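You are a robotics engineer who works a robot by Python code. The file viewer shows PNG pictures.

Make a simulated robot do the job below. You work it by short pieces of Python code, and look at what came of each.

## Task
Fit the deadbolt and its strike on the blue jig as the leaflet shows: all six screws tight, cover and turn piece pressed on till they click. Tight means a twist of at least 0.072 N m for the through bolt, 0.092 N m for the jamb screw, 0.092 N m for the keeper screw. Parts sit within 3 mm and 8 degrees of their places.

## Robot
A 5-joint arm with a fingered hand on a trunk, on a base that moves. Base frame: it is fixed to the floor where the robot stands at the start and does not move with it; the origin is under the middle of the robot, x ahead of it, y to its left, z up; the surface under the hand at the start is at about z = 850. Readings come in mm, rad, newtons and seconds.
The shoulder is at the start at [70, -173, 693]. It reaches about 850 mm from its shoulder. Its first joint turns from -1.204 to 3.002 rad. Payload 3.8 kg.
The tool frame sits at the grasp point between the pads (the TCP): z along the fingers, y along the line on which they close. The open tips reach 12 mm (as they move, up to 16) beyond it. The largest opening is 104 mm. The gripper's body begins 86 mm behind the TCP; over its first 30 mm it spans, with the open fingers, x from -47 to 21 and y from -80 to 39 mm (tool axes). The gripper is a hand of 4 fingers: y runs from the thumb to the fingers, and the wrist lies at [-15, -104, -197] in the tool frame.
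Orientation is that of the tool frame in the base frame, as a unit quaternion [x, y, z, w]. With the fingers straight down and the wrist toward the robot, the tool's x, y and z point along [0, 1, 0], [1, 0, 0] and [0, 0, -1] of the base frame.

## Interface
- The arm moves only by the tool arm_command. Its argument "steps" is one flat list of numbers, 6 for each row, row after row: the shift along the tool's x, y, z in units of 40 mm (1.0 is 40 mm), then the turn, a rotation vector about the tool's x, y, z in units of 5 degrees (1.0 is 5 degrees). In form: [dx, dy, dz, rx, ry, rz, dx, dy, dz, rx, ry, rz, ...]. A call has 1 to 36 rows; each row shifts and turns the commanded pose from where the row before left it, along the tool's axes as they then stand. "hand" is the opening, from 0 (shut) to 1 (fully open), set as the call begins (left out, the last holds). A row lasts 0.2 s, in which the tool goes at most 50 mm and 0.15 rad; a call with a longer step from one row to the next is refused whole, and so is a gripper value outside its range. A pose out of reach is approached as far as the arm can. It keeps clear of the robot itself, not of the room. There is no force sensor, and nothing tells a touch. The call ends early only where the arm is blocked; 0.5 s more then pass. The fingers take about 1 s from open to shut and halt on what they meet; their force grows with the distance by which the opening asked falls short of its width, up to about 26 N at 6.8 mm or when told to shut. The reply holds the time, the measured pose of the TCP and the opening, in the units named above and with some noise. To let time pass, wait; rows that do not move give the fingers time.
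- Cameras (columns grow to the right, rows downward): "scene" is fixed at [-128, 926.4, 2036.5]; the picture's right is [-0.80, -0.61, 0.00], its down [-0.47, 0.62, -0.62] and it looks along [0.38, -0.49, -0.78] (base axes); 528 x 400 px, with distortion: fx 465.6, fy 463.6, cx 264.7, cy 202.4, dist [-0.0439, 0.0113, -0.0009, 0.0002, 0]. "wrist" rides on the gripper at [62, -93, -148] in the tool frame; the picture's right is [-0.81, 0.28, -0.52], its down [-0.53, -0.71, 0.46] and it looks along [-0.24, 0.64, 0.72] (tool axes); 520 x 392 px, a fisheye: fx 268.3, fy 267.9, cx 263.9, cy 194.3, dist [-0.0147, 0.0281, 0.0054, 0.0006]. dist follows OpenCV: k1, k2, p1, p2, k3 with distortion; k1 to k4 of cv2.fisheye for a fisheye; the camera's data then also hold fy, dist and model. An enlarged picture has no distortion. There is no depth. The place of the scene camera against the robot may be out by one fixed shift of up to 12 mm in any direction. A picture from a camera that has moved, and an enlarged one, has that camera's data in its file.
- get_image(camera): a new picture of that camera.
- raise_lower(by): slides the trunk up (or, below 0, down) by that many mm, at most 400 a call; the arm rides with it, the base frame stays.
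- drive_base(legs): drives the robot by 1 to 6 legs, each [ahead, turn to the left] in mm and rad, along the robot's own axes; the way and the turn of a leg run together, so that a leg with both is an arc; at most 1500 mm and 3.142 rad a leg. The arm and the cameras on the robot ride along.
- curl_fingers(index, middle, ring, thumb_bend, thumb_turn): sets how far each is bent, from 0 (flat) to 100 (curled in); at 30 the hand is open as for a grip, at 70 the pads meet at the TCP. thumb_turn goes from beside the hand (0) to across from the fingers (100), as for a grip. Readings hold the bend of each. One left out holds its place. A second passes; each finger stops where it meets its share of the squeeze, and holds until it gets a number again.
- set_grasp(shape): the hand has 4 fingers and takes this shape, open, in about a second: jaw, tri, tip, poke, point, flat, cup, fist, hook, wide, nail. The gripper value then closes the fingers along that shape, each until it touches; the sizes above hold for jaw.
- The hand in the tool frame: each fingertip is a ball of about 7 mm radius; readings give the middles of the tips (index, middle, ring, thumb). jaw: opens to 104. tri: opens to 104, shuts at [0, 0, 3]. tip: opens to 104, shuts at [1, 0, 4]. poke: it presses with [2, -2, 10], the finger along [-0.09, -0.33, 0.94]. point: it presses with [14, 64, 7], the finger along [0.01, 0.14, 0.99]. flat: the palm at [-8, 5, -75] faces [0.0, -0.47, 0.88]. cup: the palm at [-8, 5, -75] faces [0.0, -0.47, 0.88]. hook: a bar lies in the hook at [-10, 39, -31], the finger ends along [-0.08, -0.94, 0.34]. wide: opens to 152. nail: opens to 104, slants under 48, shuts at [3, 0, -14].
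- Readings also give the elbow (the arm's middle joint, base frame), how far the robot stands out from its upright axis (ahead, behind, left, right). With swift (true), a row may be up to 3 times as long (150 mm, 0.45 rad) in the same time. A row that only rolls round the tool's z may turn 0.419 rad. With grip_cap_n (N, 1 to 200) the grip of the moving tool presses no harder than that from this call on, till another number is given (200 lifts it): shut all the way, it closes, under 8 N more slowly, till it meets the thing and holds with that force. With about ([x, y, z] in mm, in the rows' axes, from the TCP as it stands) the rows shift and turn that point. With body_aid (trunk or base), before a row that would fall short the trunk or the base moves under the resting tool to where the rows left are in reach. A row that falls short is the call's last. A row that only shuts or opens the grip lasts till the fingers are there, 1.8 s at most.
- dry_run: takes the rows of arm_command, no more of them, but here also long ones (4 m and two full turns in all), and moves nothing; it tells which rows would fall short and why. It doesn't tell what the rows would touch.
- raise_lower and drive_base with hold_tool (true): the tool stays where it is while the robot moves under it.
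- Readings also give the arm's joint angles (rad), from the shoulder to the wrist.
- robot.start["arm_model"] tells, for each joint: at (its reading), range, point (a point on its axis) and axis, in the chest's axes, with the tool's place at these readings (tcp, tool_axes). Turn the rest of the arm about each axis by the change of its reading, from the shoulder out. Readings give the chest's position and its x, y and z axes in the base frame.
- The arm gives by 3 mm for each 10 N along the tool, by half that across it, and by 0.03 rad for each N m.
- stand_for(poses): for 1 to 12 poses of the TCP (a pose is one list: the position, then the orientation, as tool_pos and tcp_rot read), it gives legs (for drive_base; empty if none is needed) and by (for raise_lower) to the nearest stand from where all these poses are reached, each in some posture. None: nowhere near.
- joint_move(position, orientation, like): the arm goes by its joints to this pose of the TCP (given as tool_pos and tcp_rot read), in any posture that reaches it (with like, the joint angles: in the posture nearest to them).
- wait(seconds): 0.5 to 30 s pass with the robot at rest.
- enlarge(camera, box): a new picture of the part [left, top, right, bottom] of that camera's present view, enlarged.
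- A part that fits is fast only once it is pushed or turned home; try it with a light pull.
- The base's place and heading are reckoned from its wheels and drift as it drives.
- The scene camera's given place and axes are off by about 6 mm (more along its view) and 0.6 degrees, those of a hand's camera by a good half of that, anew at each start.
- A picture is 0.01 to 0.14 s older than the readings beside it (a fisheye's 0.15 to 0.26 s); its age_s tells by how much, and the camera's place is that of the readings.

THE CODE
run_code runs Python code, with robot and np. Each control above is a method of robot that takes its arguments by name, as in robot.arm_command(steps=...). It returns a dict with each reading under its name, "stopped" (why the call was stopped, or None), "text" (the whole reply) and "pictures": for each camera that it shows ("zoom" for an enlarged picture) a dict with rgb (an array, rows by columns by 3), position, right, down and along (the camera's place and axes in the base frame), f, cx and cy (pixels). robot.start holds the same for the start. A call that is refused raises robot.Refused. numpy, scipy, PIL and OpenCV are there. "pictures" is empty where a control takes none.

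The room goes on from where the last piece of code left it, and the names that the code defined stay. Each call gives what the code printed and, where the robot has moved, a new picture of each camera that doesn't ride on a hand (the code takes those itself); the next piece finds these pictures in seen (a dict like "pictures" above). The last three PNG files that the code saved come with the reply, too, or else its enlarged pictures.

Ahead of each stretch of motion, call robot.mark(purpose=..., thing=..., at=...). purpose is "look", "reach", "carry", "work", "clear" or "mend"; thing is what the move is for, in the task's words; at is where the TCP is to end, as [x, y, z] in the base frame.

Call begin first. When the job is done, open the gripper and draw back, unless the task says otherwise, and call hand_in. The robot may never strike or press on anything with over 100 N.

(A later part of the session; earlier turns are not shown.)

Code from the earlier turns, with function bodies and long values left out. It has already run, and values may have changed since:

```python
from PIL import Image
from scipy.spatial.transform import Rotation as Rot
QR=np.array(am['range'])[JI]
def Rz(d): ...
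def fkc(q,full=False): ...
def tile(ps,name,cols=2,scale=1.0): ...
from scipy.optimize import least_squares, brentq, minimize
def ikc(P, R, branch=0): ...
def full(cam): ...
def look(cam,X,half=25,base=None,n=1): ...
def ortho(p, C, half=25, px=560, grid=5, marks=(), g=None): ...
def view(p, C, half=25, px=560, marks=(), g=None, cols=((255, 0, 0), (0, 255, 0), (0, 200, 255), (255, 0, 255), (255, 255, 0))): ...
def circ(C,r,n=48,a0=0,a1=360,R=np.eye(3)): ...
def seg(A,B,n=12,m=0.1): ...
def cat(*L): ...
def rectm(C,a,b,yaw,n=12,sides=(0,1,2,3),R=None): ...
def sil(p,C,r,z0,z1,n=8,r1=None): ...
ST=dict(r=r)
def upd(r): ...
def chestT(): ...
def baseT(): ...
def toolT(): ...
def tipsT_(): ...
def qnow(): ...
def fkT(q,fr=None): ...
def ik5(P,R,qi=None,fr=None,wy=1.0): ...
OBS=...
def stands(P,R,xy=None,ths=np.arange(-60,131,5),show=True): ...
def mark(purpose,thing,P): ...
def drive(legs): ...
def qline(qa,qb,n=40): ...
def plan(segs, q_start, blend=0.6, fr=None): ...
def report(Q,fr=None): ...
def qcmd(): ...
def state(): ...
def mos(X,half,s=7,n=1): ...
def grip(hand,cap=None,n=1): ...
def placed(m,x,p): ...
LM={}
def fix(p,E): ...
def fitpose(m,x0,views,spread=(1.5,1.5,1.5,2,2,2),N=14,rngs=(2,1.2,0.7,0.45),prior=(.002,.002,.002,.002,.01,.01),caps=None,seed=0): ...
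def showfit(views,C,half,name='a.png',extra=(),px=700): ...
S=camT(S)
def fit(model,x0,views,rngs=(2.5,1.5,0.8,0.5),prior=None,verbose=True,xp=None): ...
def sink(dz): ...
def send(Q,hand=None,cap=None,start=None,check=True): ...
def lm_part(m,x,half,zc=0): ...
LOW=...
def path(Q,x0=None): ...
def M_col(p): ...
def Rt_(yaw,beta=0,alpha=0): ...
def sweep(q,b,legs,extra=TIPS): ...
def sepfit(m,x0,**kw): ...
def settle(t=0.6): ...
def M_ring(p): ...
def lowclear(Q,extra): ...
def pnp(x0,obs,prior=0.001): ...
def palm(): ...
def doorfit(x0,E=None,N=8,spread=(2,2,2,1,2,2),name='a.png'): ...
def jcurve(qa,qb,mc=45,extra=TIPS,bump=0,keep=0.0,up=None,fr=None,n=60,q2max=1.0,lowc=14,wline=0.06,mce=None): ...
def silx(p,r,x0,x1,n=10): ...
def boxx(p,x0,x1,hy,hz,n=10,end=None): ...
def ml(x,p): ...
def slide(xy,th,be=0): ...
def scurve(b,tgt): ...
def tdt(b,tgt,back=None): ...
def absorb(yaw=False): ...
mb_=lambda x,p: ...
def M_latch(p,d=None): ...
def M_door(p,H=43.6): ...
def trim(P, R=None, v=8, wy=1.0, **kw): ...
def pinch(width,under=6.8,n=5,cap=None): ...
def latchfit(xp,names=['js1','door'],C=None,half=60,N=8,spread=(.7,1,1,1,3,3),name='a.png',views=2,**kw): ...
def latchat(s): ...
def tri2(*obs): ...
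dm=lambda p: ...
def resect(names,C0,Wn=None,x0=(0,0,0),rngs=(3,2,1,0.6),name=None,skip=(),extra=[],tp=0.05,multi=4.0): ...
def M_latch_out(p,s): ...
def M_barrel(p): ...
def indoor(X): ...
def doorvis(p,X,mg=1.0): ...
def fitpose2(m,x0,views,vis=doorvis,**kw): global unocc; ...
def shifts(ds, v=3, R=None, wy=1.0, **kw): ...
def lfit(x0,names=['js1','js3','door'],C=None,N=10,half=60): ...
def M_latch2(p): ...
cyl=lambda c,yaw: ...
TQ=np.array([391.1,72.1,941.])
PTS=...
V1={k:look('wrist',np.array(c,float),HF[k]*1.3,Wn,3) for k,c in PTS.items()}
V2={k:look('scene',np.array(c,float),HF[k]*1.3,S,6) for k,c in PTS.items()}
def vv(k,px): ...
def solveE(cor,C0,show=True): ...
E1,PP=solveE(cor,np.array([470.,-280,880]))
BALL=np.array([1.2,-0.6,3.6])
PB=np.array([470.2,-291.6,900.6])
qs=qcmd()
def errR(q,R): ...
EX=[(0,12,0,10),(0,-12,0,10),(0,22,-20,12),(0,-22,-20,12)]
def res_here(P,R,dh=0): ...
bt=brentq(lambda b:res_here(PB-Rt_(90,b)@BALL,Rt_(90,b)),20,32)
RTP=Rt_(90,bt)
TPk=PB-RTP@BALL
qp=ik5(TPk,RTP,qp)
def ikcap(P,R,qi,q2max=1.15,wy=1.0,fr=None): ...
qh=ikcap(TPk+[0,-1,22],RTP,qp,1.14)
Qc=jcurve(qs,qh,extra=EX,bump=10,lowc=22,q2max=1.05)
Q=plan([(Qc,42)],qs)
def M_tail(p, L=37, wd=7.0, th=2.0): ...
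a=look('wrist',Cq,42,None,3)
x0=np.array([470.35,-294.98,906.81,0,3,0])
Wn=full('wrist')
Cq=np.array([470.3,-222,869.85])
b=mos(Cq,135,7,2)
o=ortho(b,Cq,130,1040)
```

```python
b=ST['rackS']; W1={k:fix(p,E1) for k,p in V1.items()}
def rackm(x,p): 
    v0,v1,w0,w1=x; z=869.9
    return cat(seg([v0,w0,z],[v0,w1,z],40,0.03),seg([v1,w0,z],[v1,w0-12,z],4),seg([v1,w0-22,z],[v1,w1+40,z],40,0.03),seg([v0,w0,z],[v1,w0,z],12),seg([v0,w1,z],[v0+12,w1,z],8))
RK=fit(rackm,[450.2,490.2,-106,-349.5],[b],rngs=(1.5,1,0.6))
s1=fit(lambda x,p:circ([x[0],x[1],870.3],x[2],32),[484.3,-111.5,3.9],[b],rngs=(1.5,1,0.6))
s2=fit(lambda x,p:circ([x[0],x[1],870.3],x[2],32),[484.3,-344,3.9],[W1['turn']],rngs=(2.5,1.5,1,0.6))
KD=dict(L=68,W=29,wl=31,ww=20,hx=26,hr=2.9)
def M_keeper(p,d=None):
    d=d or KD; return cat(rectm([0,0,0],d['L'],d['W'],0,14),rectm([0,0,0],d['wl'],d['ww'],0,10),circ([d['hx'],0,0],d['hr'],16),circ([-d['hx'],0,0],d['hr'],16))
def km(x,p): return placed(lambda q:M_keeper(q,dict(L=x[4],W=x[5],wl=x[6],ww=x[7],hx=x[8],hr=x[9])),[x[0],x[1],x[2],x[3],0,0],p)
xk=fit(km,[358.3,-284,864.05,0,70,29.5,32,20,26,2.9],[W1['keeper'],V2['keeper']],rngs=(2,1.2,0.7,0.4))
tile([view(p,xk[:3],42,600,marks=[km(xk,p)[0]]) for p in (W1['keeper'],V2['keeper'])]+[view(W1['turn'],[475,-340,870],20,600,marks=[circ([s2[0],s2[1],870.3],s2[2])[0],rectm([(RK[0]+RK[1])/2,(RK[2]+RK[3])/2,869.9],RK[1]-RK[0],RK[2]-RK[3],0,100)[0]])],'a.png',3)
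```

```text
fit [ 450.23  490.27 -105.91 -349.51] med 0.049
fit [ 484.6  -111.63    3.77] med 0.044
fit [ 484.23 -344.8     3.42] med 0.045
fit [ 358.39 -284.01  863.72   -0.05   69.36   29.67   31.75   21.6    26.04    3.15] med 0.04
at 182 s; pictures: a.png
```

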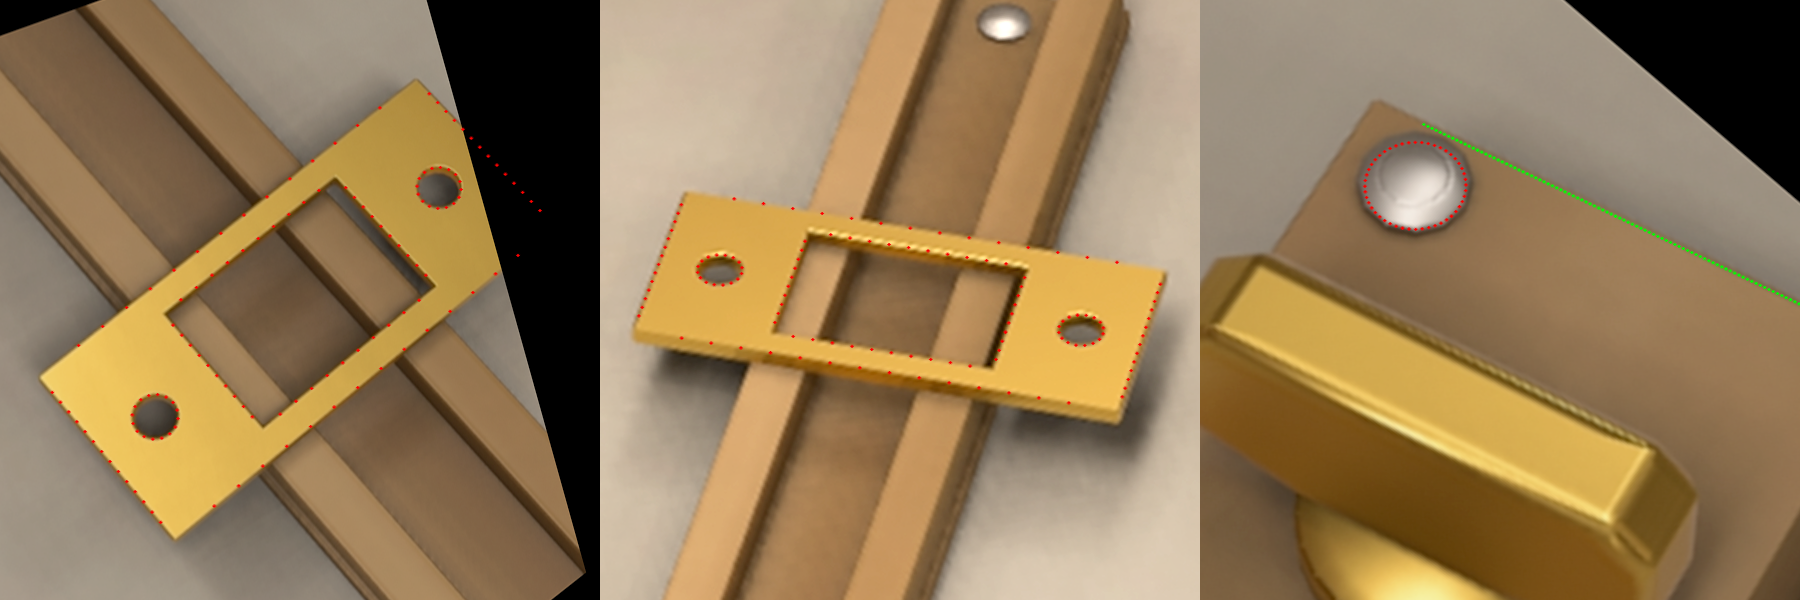

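```python
KD=dict(L=69.4,W=29.7,wl=31.8,ww=21.7,hx=26.0,hr=3.15); KEEPX=np.array([358.39,-284.01,863.75,0,0,0])
LM['keeper']=lm_part(M_keeper,KEEPX,40)
zr=869.9
LM['rkA']=dict(C=np.array([470.2,-118,zr]),half=28,m=lambda p:cat(seg([450.2,-106,zr],[490.25,-106,zr],12),seg([450.2,-106,zr],[450.2,-140,zr],12),seg([490.25,-106,zr],[490.25,-120,zr],5),circ([484.4,-111.8,870.2],3.85,20)))
LM['rkC']=dict(C=np.array([470.2,-338,zr]),half=28,m=lambda p:cat(seg([450.2,-350,zr],[490.25,-350,zr],12),seg([450.2,-350,zr],[450.2,-316,zr],12),seg([490.25,-350,zr],[490.25,-336,zr],5),circ([484.25,-344.3,870.2],3.85,20)))
LM['rkB']=dict(C=np.array([460,-235,zr]),half=36,m=lambda p:cat(seg([450.2,-200,zr],[450.2,-270,zr],16),seg([450.2,-200,850.1],[450.2,-270,850.1],10)))
for k,c in dict(bs2=PP['bs2'],ks2=PP['ks2'],tb2=PP['tb2']).items():
    LM[k]=dict(C=c-[0,0,2],half=9,m=lambda p,c=c:cat(circ(c,3.6,20),sil(p,c,4.35,c[2]-4.6,c[2]-2.4,4)))
LM.pop('latch',None); LM.pop('col',None)
Cq=np.array([470.3,-294,903.])
E=resect(['keeper','rkA','rkB','rkC','bs2','ks2','js0'],Cq,x0=(0,2,-1),extra=palm()[:1],name='b.png',multi=3); ST['E']=E
a=fix(look('wrist',Cq-[0,0,12],35,None,3),E); b=look('scene',Cq-[0,0,12],35,S,4); ST['views']=[a,b]
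xt=fitpose(M_tail,x0,[a,b],spread=(.3,.3,.3,2,.5,.5),N=6,rngs=(1,.6,.4),prior=(.01,.01,.3,.1,.01,.01)); showfit([a,b],Cq-[0,0,12],28,'a.png')
```

```text
resect [-2.98  1.6  -2.78 -0.08  0.13 -0.39] scores [np.float32(0.68), np.float32(0.68), np.float32(0.66), np.float32(0.36)] {'keeper': (np.float32(0.97), [0.0, 0.1]), 'rkA': (np.float32(0.56), [-0.1, -0.9]), 'rkB': (np.float32(0.81), [-0.0, -6.9]), 'rkC': (np.float32(0.5), [0.0, -0.1]), 'bs2': (np.float32(0.42), [-0.4, -1.0]), 'ks2': (np.float32(0.78), [-0.3, -0.6]), 'js0': (np.float32(0.71), [0.0, 0.1])}
  score 0.558 [ 470.05 -294.74  907.48   -1.58    1.88   -0.76]
  score 0.557 [ 470.13 -294.71  907.4    -1.14    1.78   -0.57]
  score 0.555 [ 470.24 -294.65  907.28   -1.17    1.63   -0.27]
at 182 s; pictures: b.png, a.png
```

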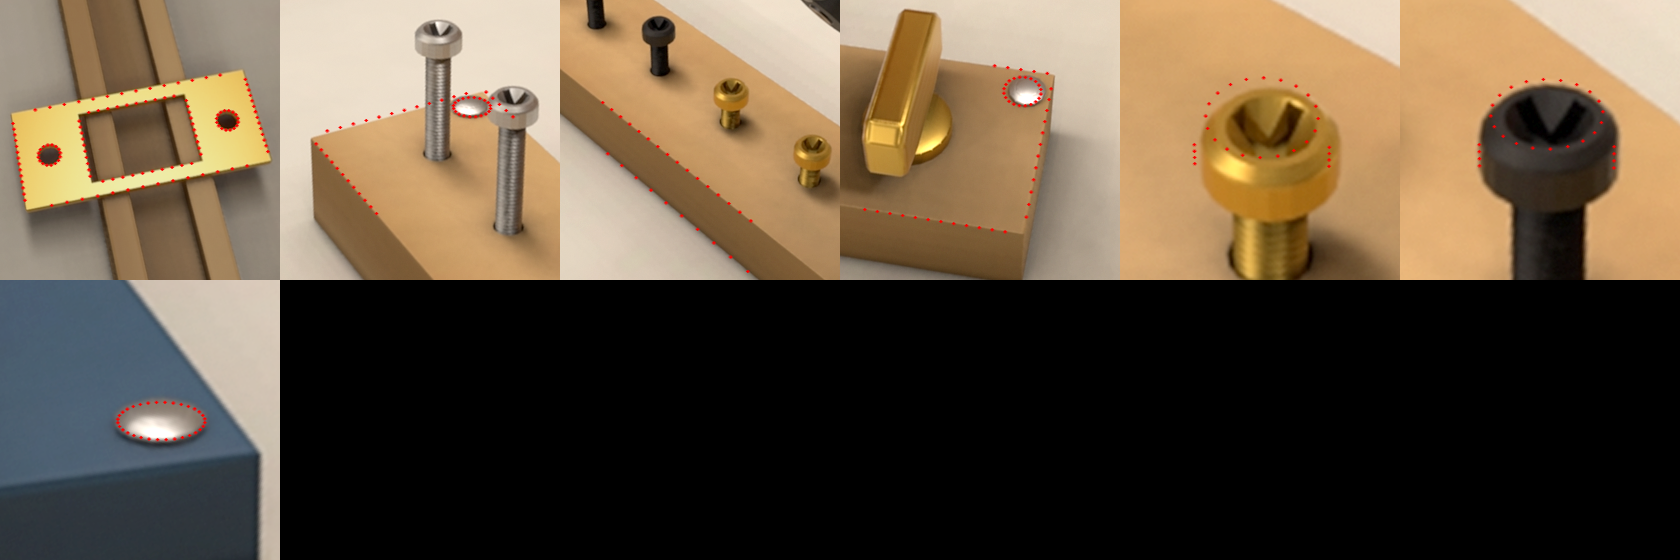

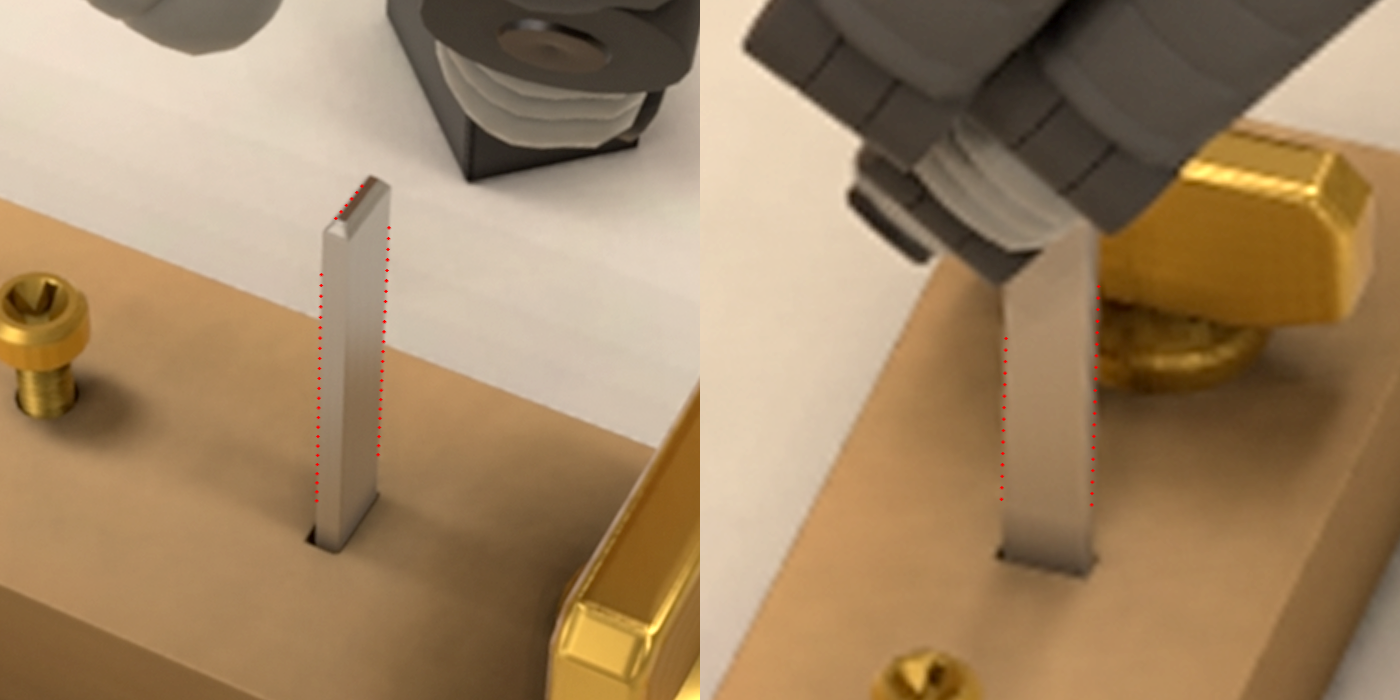

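```python
absorb()
PB=np.array([470.1,-293.2,901.0])
bt=brentq(lambda b:res_here(PB-Rt_(90,b)@BALL,Rt_(90,b)),20,32); print('beta',bt)
RTP=Rt_(90,bt); TPk=PB-RTP@BALL
qs=ik5(*ST['cmd'],qnow()); print(qs,ST['cmd'][0],toolT()[0]); qp=ik5(TPk,RTP,qp)
Ql=qline(qs,qp,12); print(np.array([fkT(q)[0] for q in Ql[::3]]).round(1))
Q=plan([(Ql,10)],qs); send(Q); settle(0.6)
E=resect(['keeper','rkA','rkC','js0'],Cq,x0=(0,0,0),extra=palm()[:1],multi=2); ST['E']=E
a=fix(look('wrist',Cq,30,None,3),E); b=look('scene',Cq,30,S,4); tp=tipsT_()-E[1][:3]; print(tp[[0,3]])
tile([view(p,Cq,24,700,marks=[placed(M_tail,xt,p)[0],tp[[0,3]]]) for p in (a,b)],'a.png',2)
```

```text
beta 26.169860264464976
[-0.915  1.141  1.99  -0.416  0.304] [ 472.687 -293.594  929.132] [ 473.638 -293.66   927.785]
[[ 472.7 -293.4  926.9]
 [ 472.4 -293.   920.3]
 [ 471.7 -292.7  914.1]
 [ 470.6 -292.6  908.4]]
t 183.6 tool [ 469.42 -293.33  904.29] ypr [89.95 25.35 -0.04] gap 13.7 base [ -22.32 -239.98   49.91 1426.89]
resect [ 1.35 -1.17  1.1  -0.01  0.12 -0.33] scores [np.float32(0.65), np.float32(0.63), np.float32(0.63), np.float32(0.63)] {'keeper': (np.float32(0.9), [0.0, 0.0]), 'rkA': (np.float32(0.56), [-0.5, -0.1]), 'rkC': (np.float32(0.53), [0.0, -0.0]), 'js0': (np.float32(0.59), [-0.6, 0.4])}
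[[ 468.785 -276.214  899.2  ]
 [ 468.393 -307.309  900.881]]
at 184 s; pictures: scene, a.png
```

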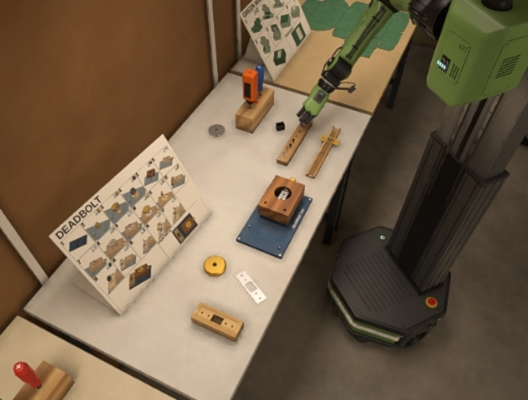

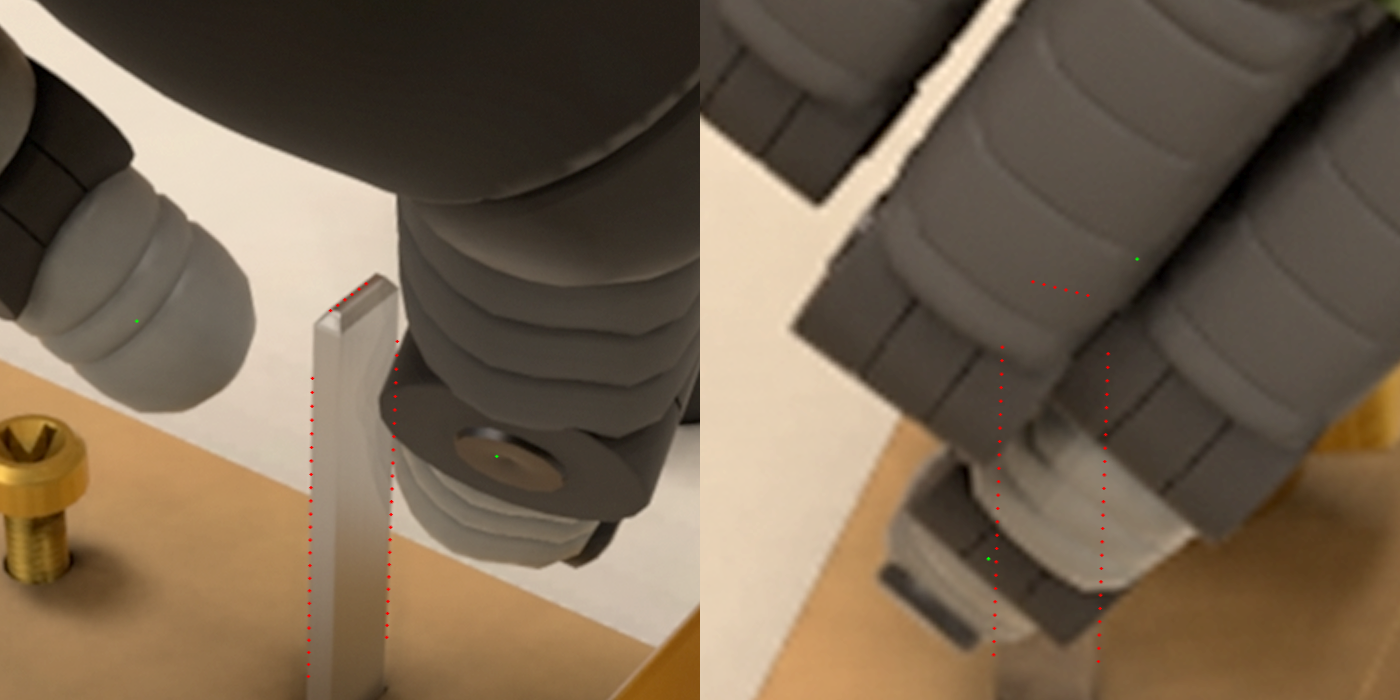

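```python
shifts([(1.5,-0.4,0.8)],v=1.0); grip(0,cap=200,n=4); settle(0.5)
E=resect(['keeper','rkA','rkC','js0'],Cq,x0=ST['E'][1][:3],extra=palm()[:1],multi=0); ST['E']=E
a=fix(look('wrist',Cq-[0,0,12],35,None,3),E); b=look('scene',Cq-[0,0,12],35,S,4); tp=tipsT_()-E[1][:3]; print(tp[[0,3]])
xt2=fitpose(M_tail,xt*[1,1,1,0,0,0]+[0,1.5,0,0,0,0],[a,b],spread=(.5,.7,.1,2,1.5,1),N=10,rngs=(1.5,1,.6,.4),prior=(.01,.01,3,.1,.01,.01)); showfit([a,b],Cq-[0,0,12],28,'a.png',extra=[tp[[0,3]]])
```

```text
t 184.6 tool [ 469.93 -292.82  906.09] ypr [90.07 25.23 -0.11] gap 13.7 base [ -22.3  -239.88   49.91 1426.89]
t 186.3 tool [ 470.09 -292.55  905.89] ypr [89.95 25.25 -0.03] gap 0.0 base [ -22.24 -239.59   49.92 1426.89]
[[2.3, 4.8, 3.2], [-7.7, -3.1, -55.6], [-24.7, -7.1, -62.8], [-0.4, -6.8, 3.0]] [70.0, 98.0, 100.0, 71.0, 100.0]
resect [ 0.53 -0.65  1.74  0.04  0.06 -0.4 ] scores [np.float32(0.65)] {'keeper': (np.float32(0.9), [0.0, 0.0]), 'rkA': (np.float32(0.58), [-0.4, -0.1]), 'rkC': (np.float32(0.54), [-0.1, -0.0]), 'js0': (np.float32(0.59), [-0.5, 0.6])}
[[ 468.909 -287.091  900.258]
 [ 471.234 -298.693  901.629]]
  score 0.380 [ 469.21 -292.47  907.48    0.49   -0.15   -2.56]
  score 0.380 [ 469.03 -292.66  907.47    0.79    0.27   -2.99]
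  score 0.380 [ 468.93 -292.77  907.49    0.54    0.59   -3.26]
at 187 s; pictures: scene, a.png
```

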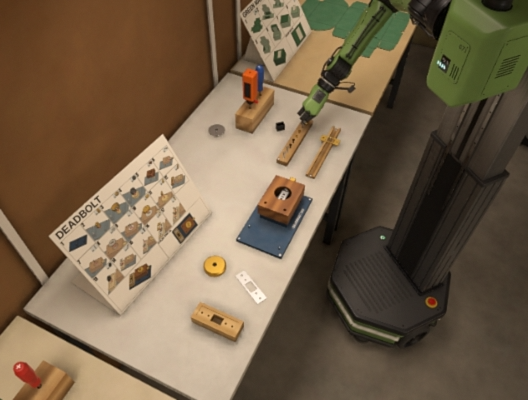

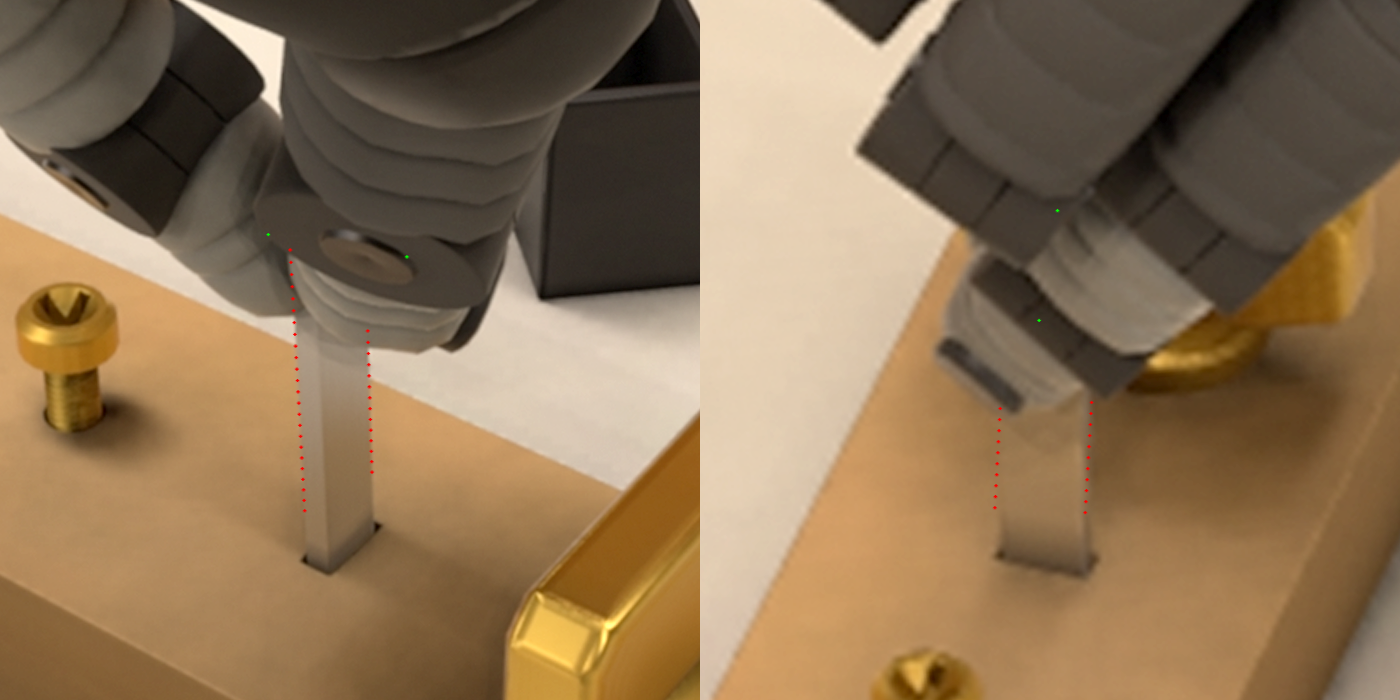

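```python
mark('carry','tailpiece',TQ); sink(-30); settle(0.6)
Cq2=np.array([470,-293,905.])
E=resect(['keeper','rkA','rkC','js0'],Cq2,x0=ST['E'][1][:3],extra=palm()[:1],multi=2); ST['E']=E
a=fix(look('wrist',Cq2,40,None,3),E); b=look('scene',Cq2,40,S,4); ST['views']=[a,b]
va,vb=[view(p,Cq2,32,800) for p in (a,b)]; tile([va,vb],'a.png',2)
```

```text
t 187.9 tool [ 470.68 -293.17  934.89] ypr [89.82 25.12 -0.16] gap 0.0 base [ -21.93 -240.06   49.91 1458.29]
resect [ 0.79 -0.92  1.24  0.06  0.12 -0.39] scores [np.float32(0.67), np.float32(0.67), np.float32(0.67), np.float32(0.66)] {'keeper': (np.float32(0.95), [0.0, 0.0]), 'rkA': (np.float32(0.55), [-0.2, -0.7]), 'rkC': (np.float32(0.53), [0.0, -0.1]), 'js0': (np.float32(0.66), [-0.3, 0.3])}
at 189 s; pictures: scene, a.png
```

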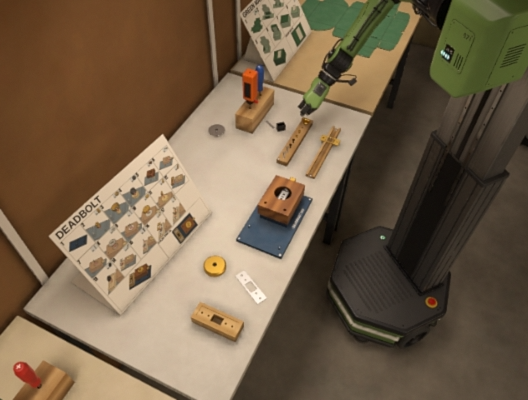

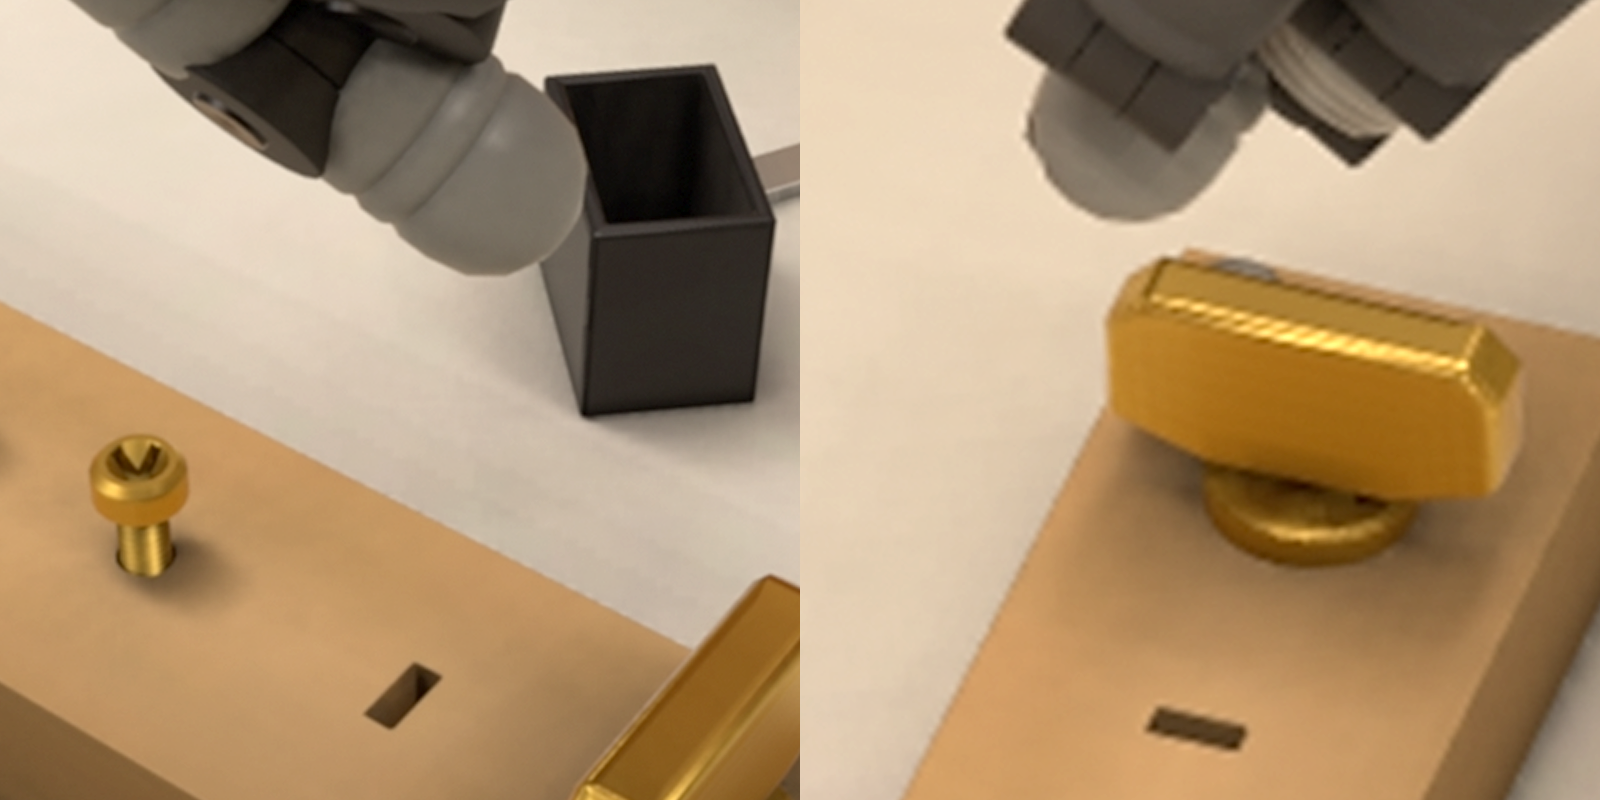

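```python
print(ST['r']['fingertips'],ST['r']['bend'])
Cq=np.array([580,-260,852.]); b=mos(Cq,70,8,3); a=fix(look('wrist',Cq,70,None,3),E)
tile([view(b,Cq,65,800),view(a,Cq,65,800)],'a.png',2)
Image.fromarray(ortho(b,Cq,60,900,10)).save('b.png')
```

```text
[[4.8, -13.4, -3.2], [-8.2, -2.0, -58.8], [-24.7, -3.5, -66.5], [-6.1, 7.9, -4.5]] [76.0, 100.0, 100.0, 77.0, 100.0]
at 189 s; pictures: a.png, b.png
```

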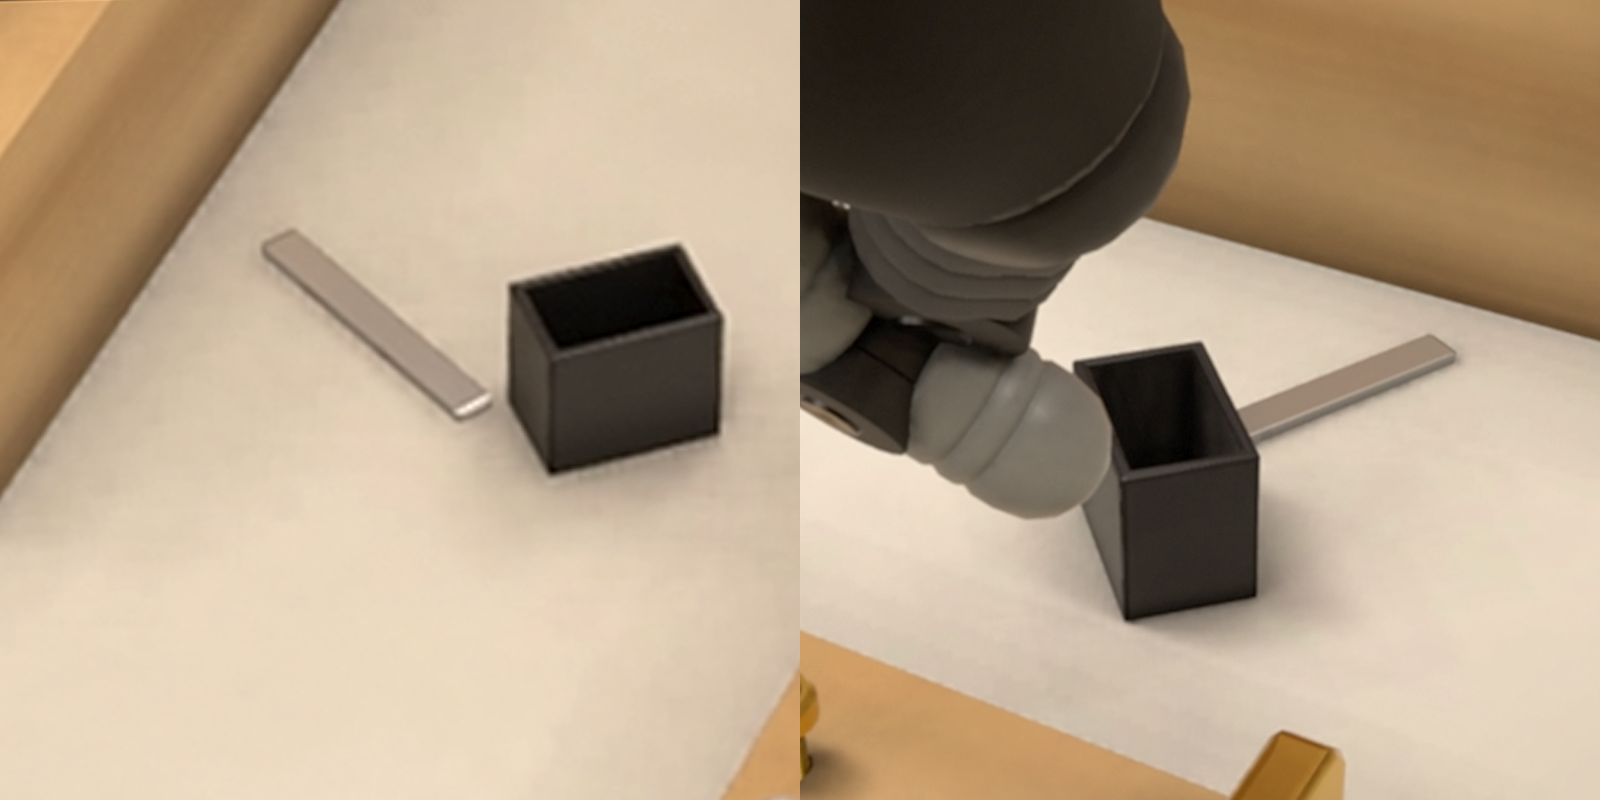

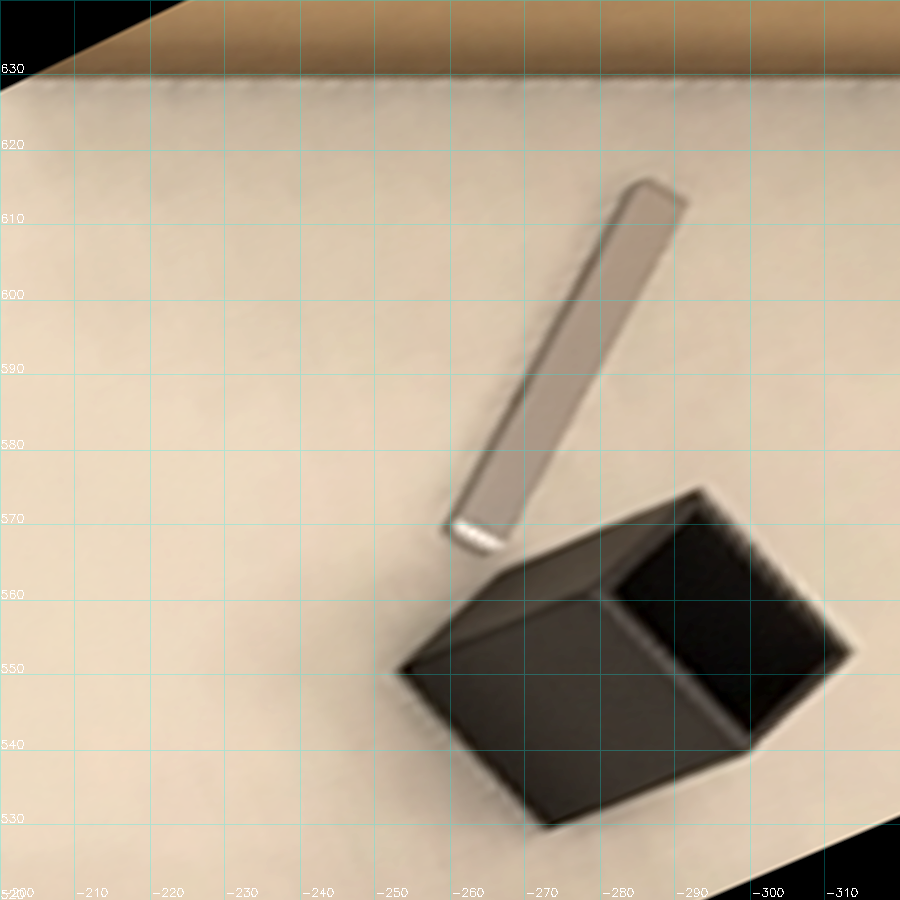

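```python
def M_flat(p,L=53.5,wd=7.0,th=2.0):
    # origin: centre of the bar; x along its length, y along its width; outline of the box as seen from the camera
    c=p['position']; o=[]; s=np.sign(c)
    o+=[seg([-L/2,s[1]*wd/2,-s[2]*th/2],[L/2,s[1]*wd/2,-s[2]*th/2],26,0.05),seg([-L/2,-s[1]*wd/2,s[2]*th/2],[L/2,-s[1]*wd/2,s[2]*th/2],26,0.05)]
    o+=[seg([s[0]*L/2,-wd/2,-s[2]*th/2*.6],[s[0]*L/2,wd/2,-s[2]*th/2*.6],6,0.2),seg([-s[0]*L/2,-wd/2,s[2]*th/2*.6],[-s[0]*L/2,wd/2,s[2]*th/2*.6],6,0.2)]
    return cat(*o)
xf=fit(lambda x,p:placed(lambda q:M_flat(q,x[3],x[4],2.0),[x[0],x[1],851,x[2],0,0],p),[591,-275.5,-28.5,53.5,7],[b],rngs=(1.5,1,.6,.4))
FLAT=np.array([xf[0],xf[1],851,xf[2],0,0])
def M_box(p,a=29.5,b_=20.5,h=26.5):
    c=p['position']; o=[rectm([0,0,h],a,b_,0,8)]; s=np.sign(c)
    o+=[seg([s[0]*a/2,-b_/2,0],[s[0]*a/2,b_/2,0],8),seg([-a/2,s[1]*b_/2,0],[a/2,s[1]*b_/2,0],8),seg([s[0]*a/2,-s[1]*b_/2,0],[s[0]*a/2,-s[1]*b_/2,h],8),seg([-s[0]*a/2,s[1]*b_/2,0],[-s[0]*a/2,s[1]*b_/2,h],8)]
    return cat(*o)
bm=lambda x,p:placed(lambda q:M_box(q,x[3],x[4],x[5]),[x[0],x[1],850,x[2],0,0],p)
xb=fit(bm,[548.7,-271.3,45,29.5,20.5,26.5],[b],rngs=(2,1.2,.7,.4)); BOXX=np.array([xb[0],xb[1],850,xb[2],0,0])
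tile([view(p,Cq,55,700,marks=[placed(M_flat,FLAT,p)[0],bm(xb,p)[0]]) for p in (b,a)],'a.png',2)
wa,wb=view(W1['drv'],PTS['drv'],45,460),view(V2['drv'],PTS['drv'],45,460); wa0=fix(dict(view(V1['drv'],PTS['drv'],45,460),cam='wrist'),E1)
print('tab',tri2((wa0,(271,232)),(wb,(374,208))))
for yaw,beta in ((68,12),(62,12),(75,10),(68,18)):
    R=Rt_(yaw,beta); print(yaw,beta); stands(np.array([581,-270.5,845.]),R,ths=np.arange(20,80,4))
```

```text
fit [ 591.61 -276.38  -28.38   53.98    7.34] med 0.041
fit [ 548.11 -271.87   43.71   30.64   20.5    27.  ] med 0.025
tab (array([ 633.494, -255.384,  958.762]), [np.float64(0.37140184723508535), np.float64(0.3714018472353087)])
68 12
th  52.0 h  1308 q [-0.9   1.47  1.71 -0.13  1.12] sens [ 0.57  0.8  -1.47] (11, 'stand') los 26
th  56.0 h  1337 q [-0.89  1.34  1.62 -0.09  1.04] sens [ 0.27  0.33 -0.55] (11, 'stand') los 26
th  60.0 h  1366 q [-0.87  1.21  1.53 -0.04  0.97] sens [ 0.19  0.2  -0.33] (11, 'stand') los 26
th  64.0 h  1395 q [-0.84  1.09  1.41  0.02  0.91] sens [ 0.15  0.13 -0.24] (11, 'stand') los 26
th  68.0 h  1425 q [-0.8   0.98  1.27  0.1   0.85] sens [ 0.14  0.09 -0.18] (11, 'stand') los 26
th  72.0 h  1454 q [-0.75  0.88  1.11  0.19  0.79] sens [ 0.13  0.06 -0.16] (11, 'stand') los 26
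th  76.0 h  1480 q [-0.69  0.8   0.92  0.3   0.75] sens [ 0.14  0.04 -0.15] (11, 'stand') los 26
62 12
th  52.0 h  1307 q [-0.89  1.46  1.74 -0.23  1.19] sens [ 0.47  0.73 -1.22] (8, 'stand') los 28
th  56.0 h  1338 q [-0.88  1.32  1.66 -0.19  1.11] sens [ 0.23  0.31 -0.45] (8, 'stand') los 28
th  60.0 h  1369 q [-0.85  1.18  1.55 -0.14  1.02] sens [ 0.16  0.18 -0.27] (8, 'stand') los 28
th  64.0 h  1402 q [-0.81  1.05  1.42 -0.07  0.94] sens [ 0.14  0.12 -0.18] (8, 'stand') los 28
th  68.0 h  1436 q [-0.76  0.93  1.26  0.02  0.87] sens [ 0.13  0.08 -0.14] (8, 'stand') los 28
th  72.0 h  1470 q [-0.69  0.83  1.07  0.13  0.81] sens [ 0.13  0.05 -0.12] (8, 'stand') los 28
75 10
th  56.0 h  1331 q [-0.92  1.39  1.57  0.07  1.02] sens [ 0.4   0.41 -0.83] (12, 'stand') los 26
th  60.0 h  1356 q [-0.91  1.28  1.48  0.11  0.96] sens [ 0.26  0.23 -0.49] (12, 'stand') los 26
th  64.0 h  1381 q [-0.9   1.17  1.38  0.16  0.91] sens [ 0.2   0.15 -0.34] (12, 'stand') los 26
th  68.0 h  1405 q [-0.87  1.07  1.27  0.22  0.86] sens [ 0.17  0.1  -0.27] (12, 'stand') los 26
th  72.0 h  1428 q [-0.84  0.97  1.14  0.3   0.82] sens [ 0.15  0.07 -0.22] (12, 'stand') los 26
th  76.0 h  1450 q [-0.8   0.89  1.    0.38  0.79] sens [ 0.15  0.04 -0.2 ] (12, 'stand') los 26
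68 18
th  52.0 h  1310 q [-0.85  1.39  1.76 -0.27  0.98] sens [ 0.3   0.49 -0.66] (19, 'stand') los 19
th  56.0 h  1344 q [-0.83  1.24  1.66 -0.22  0.88] sens [ 0.18  0.25 -0.31] (19, 'stand') los 19
th  60.0 h  1381 q [-0.79  1.1   1.54 -0.15  0.79] sens [ 0.14  0.15 -0.2 ] (19, 'stand') los 19
th  64.0 h  1419 q [-0.74  0.96  1.38 -0.06  0.7 ] sens [ 0.12  0.1  -0.14] (19, 'stand') los 19
th  68.0 h  1458 q [-0.67  0.85  1.18  0.05  0.62] sens [ 0.12  0.06 -0.11] (19, 'stand') los 19
at 189 s; pictures: a.png
```

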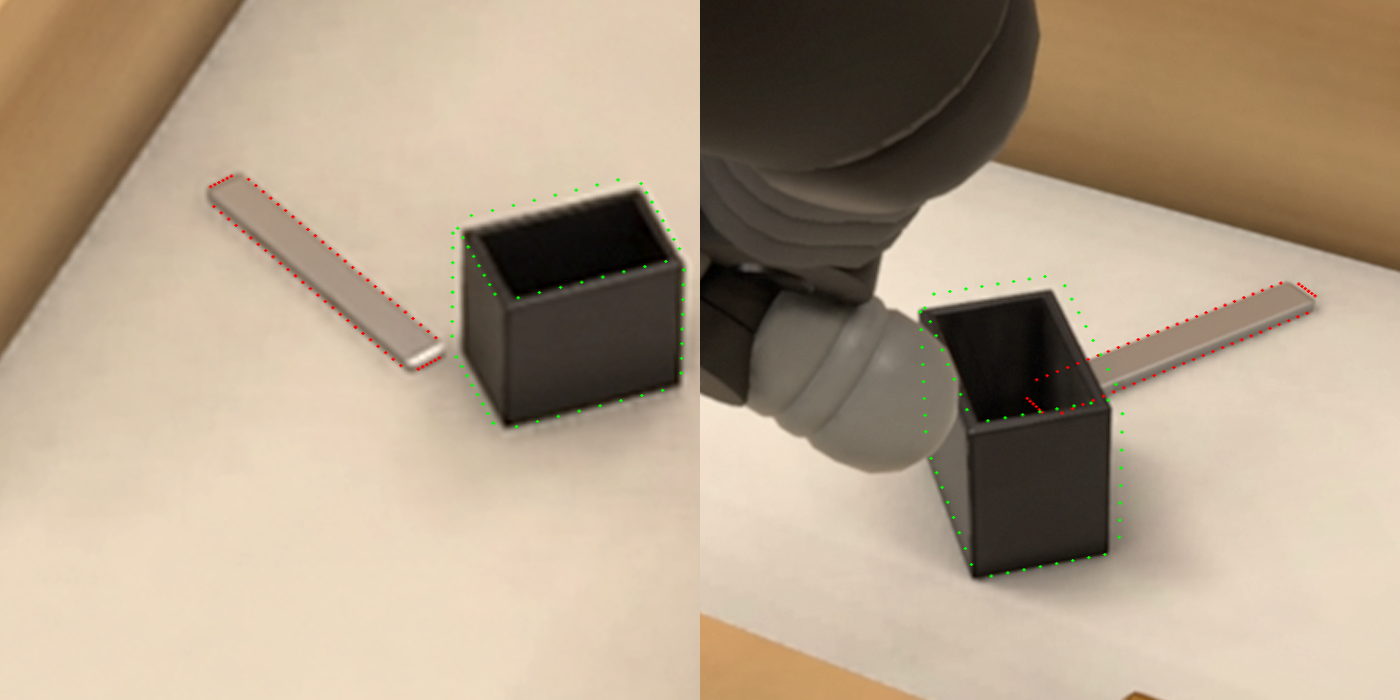

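```python
mark('mend','tailpiece',[581,-270.5,850])
OBS['tab']=([631,-262,951.],[655,-249,966]); LOW['box']=([530,-290,850.],[567,-253,877]); LOW['rack']=([448,-345,850.],[492,-105,899])
upd(robot.set_grasp(shape='nail')); print(ST['r']['fingertips'],ST['r']['bend'])
drive([(0,66-baseT()[2])]); qs=qcmd(); state()
uB=Rz(FLAT[3])@[1,0,0]; PN=FLAT[:3]-uB*13.5; print(PN)
RN=Rt_(66,12); Pn=PN+[0,0,-6]
o=stands(Pn,RN,ths=[baseT()[2]]); hN=o[0][0][3]; qN=o[0][1]; print('dh',baseT()[3]-hN, fkT(qN)[0])
```

```text
[[0.6, 55.4, 3.0], [-8.3, -2.8, -48.2], [-25.1, -6.7, -58.9], [-1.1, -53.5, 2.7]] [33.0, 94.0, 96.0, 33.0, 99.0]
base [ -22.573 -239.725   66.312 1457.885]
t 191.6 tool [ 465.9  -151.62  934.79] ypr [106.42  24.17   6.9 ] gap 91.9 base [ -22.57 -239.73   66.31 1457.89]
[ 579.73  -269.968  851.   ]
th  66.3 h  1416 q [-0.81  1.01  1.34  0.03  0.88] sens [ 0.14  0.1  -0.18] (11, 'stand') los 27
dh 41.798768647579664 [ 579.625 -269.758  886.714]
at 194 s; pictures: scene
```

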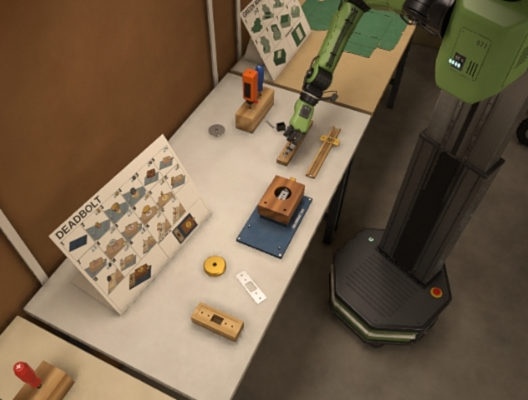

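```python
qh=ikcap(np.array([560,-268,893.]),RN,qN,1.14); print(qh,errR(qh,RN))
EXN=[(0,14,-10,10),(0,-14,-10,10),(0,28,-25,12),(0,-28,-25,12),(-30,5,-32,11),(-36,28,-72,12)]
Qc=jcurve(qs,qh,extra=EXN,bump=14,lowc=14,q2max=1.05,mc=20); Q=plan([(Qc,36)],qs); report(Q); path(Q[::2]); print(lowclear(Q,EXN))
send(Q,hand=17/104,cap=5); settle(0.6); print(ST['r']['fingertips'],ST['r']['bend'])
P,R=toolT(); Cq=P+R@[0,0,-15]
a=look('wrist',Cq,50,None,3); b=mos(P+R@[-10,0,-45],100,7,2)
tile([view(a,Cq,40,850,marks=[tipsT_(),[P]]),view(b,P+R@[-10,0,-45],90,850,marks=[tipsT_(),[P]])],'a.png',2)
```

```text
[-0.876  1.055  1.434 -0.03   0.933] [-1.61  2.28  0.54]
rows 10 clear (30, 'tab') end [ 560. -268.  893.] [66.79  8.7  -6.33] [-0.88  1.05  1.43 -0.03  0.93]
[[ 469.6 -155.1  935.1  105.2   24.3    5.6    1. ]
 [ 493.1 -172.7  928.6   97.3   23.7   -0.7    1. ]
 [ 520.4 -199.6  916.    86.4   20.2   -5.5    1.1]
 [ 543.2 -232.3  902.3   75.8   14.8   -7.1    1.1]
 [ 557.9 -262.5  894.    68.     9.6   -6.6    1.1]]
15.2
t 198.7 tool [ 561.88 -268.8   892.19] ypr [66.76  8.47 -6.21] gap 17.7 base [ -22.5  -239.33   66.3  1457.89]
[[2.5, 15.5, -13.6], [-8.7, -4.3, -46.8], [-24.6, -6.2, -54.5], [2.6, -16.6, -14.6]] [72.0, 93.0, 95.0, 50.0, 100.0]
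at 199 s; pictures: scene, a.png
```

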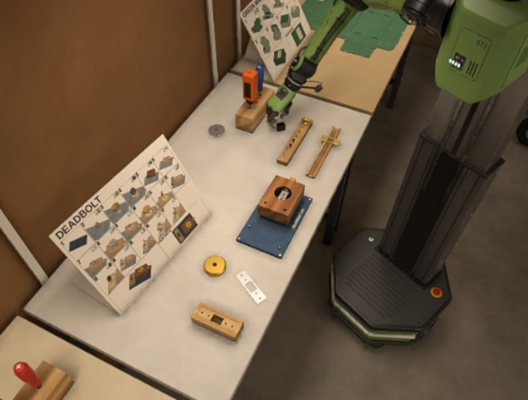

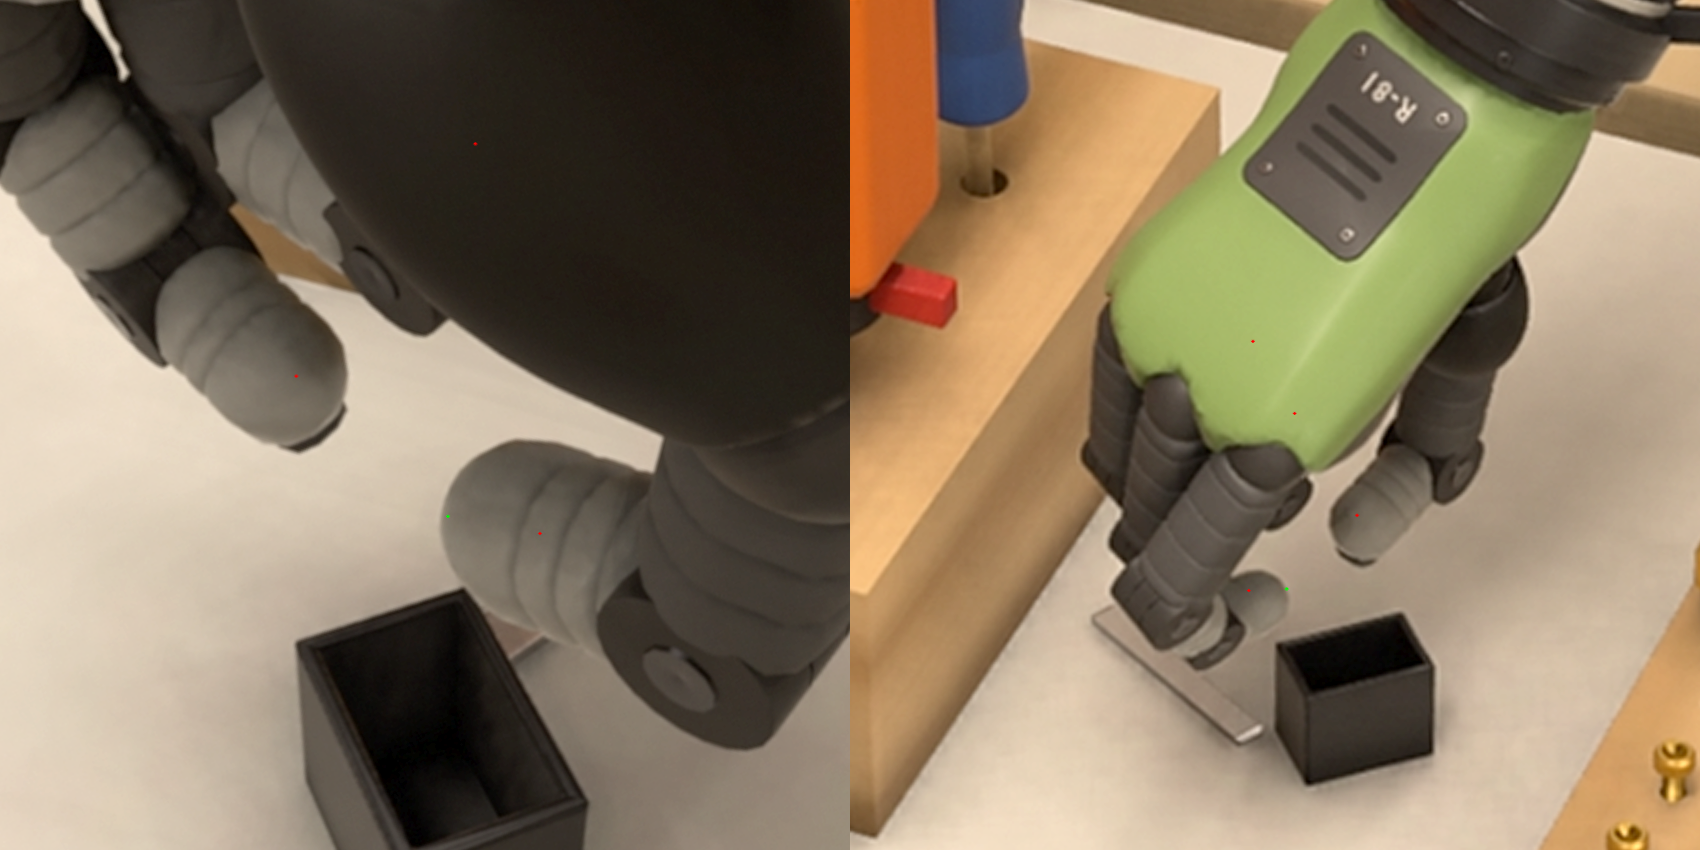

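```python
Wn=full('wrist'); P,R=toolT(); tp=tipsT_()
ai=look('wrist',tp[0],22,Wn,4); at=look('wrist',tp[3],30,Wn,4); bs=look('scene',(tp[0]+tp[3])/2,40,S,8)
vi=view(ai,tp[0],16,600); vt=view(at,tp[3],22,600); vs_=view(bs,(tp[0]+tp[3])/2,30,600)
tile([vi,vt,vs_],'a.png',3)
E=resect(['keeper','rkA','rkB','rkC','js0','js1'],tp[0],Wn,x0=(0,0,0),extra=palm()[:1],multi=3,name='b.png'); ST['E']=E
```

```text
resect [ 1.41 -0.71  2.6   0.04  0.05 -0.13] scores [np.float32(0.64), np.float32(0.58), np.float32(0.52), np.float32(0.48)] {'rkA': (np.float32(0.56), [-0.0, 0.0]), 'rkB': (np.float32(0.78), [0.1, -0.4]), 'rkC': (np.float32(0.57), [-0.0, 0.0])}
at 199 s; pictures: a.png, b.png
```

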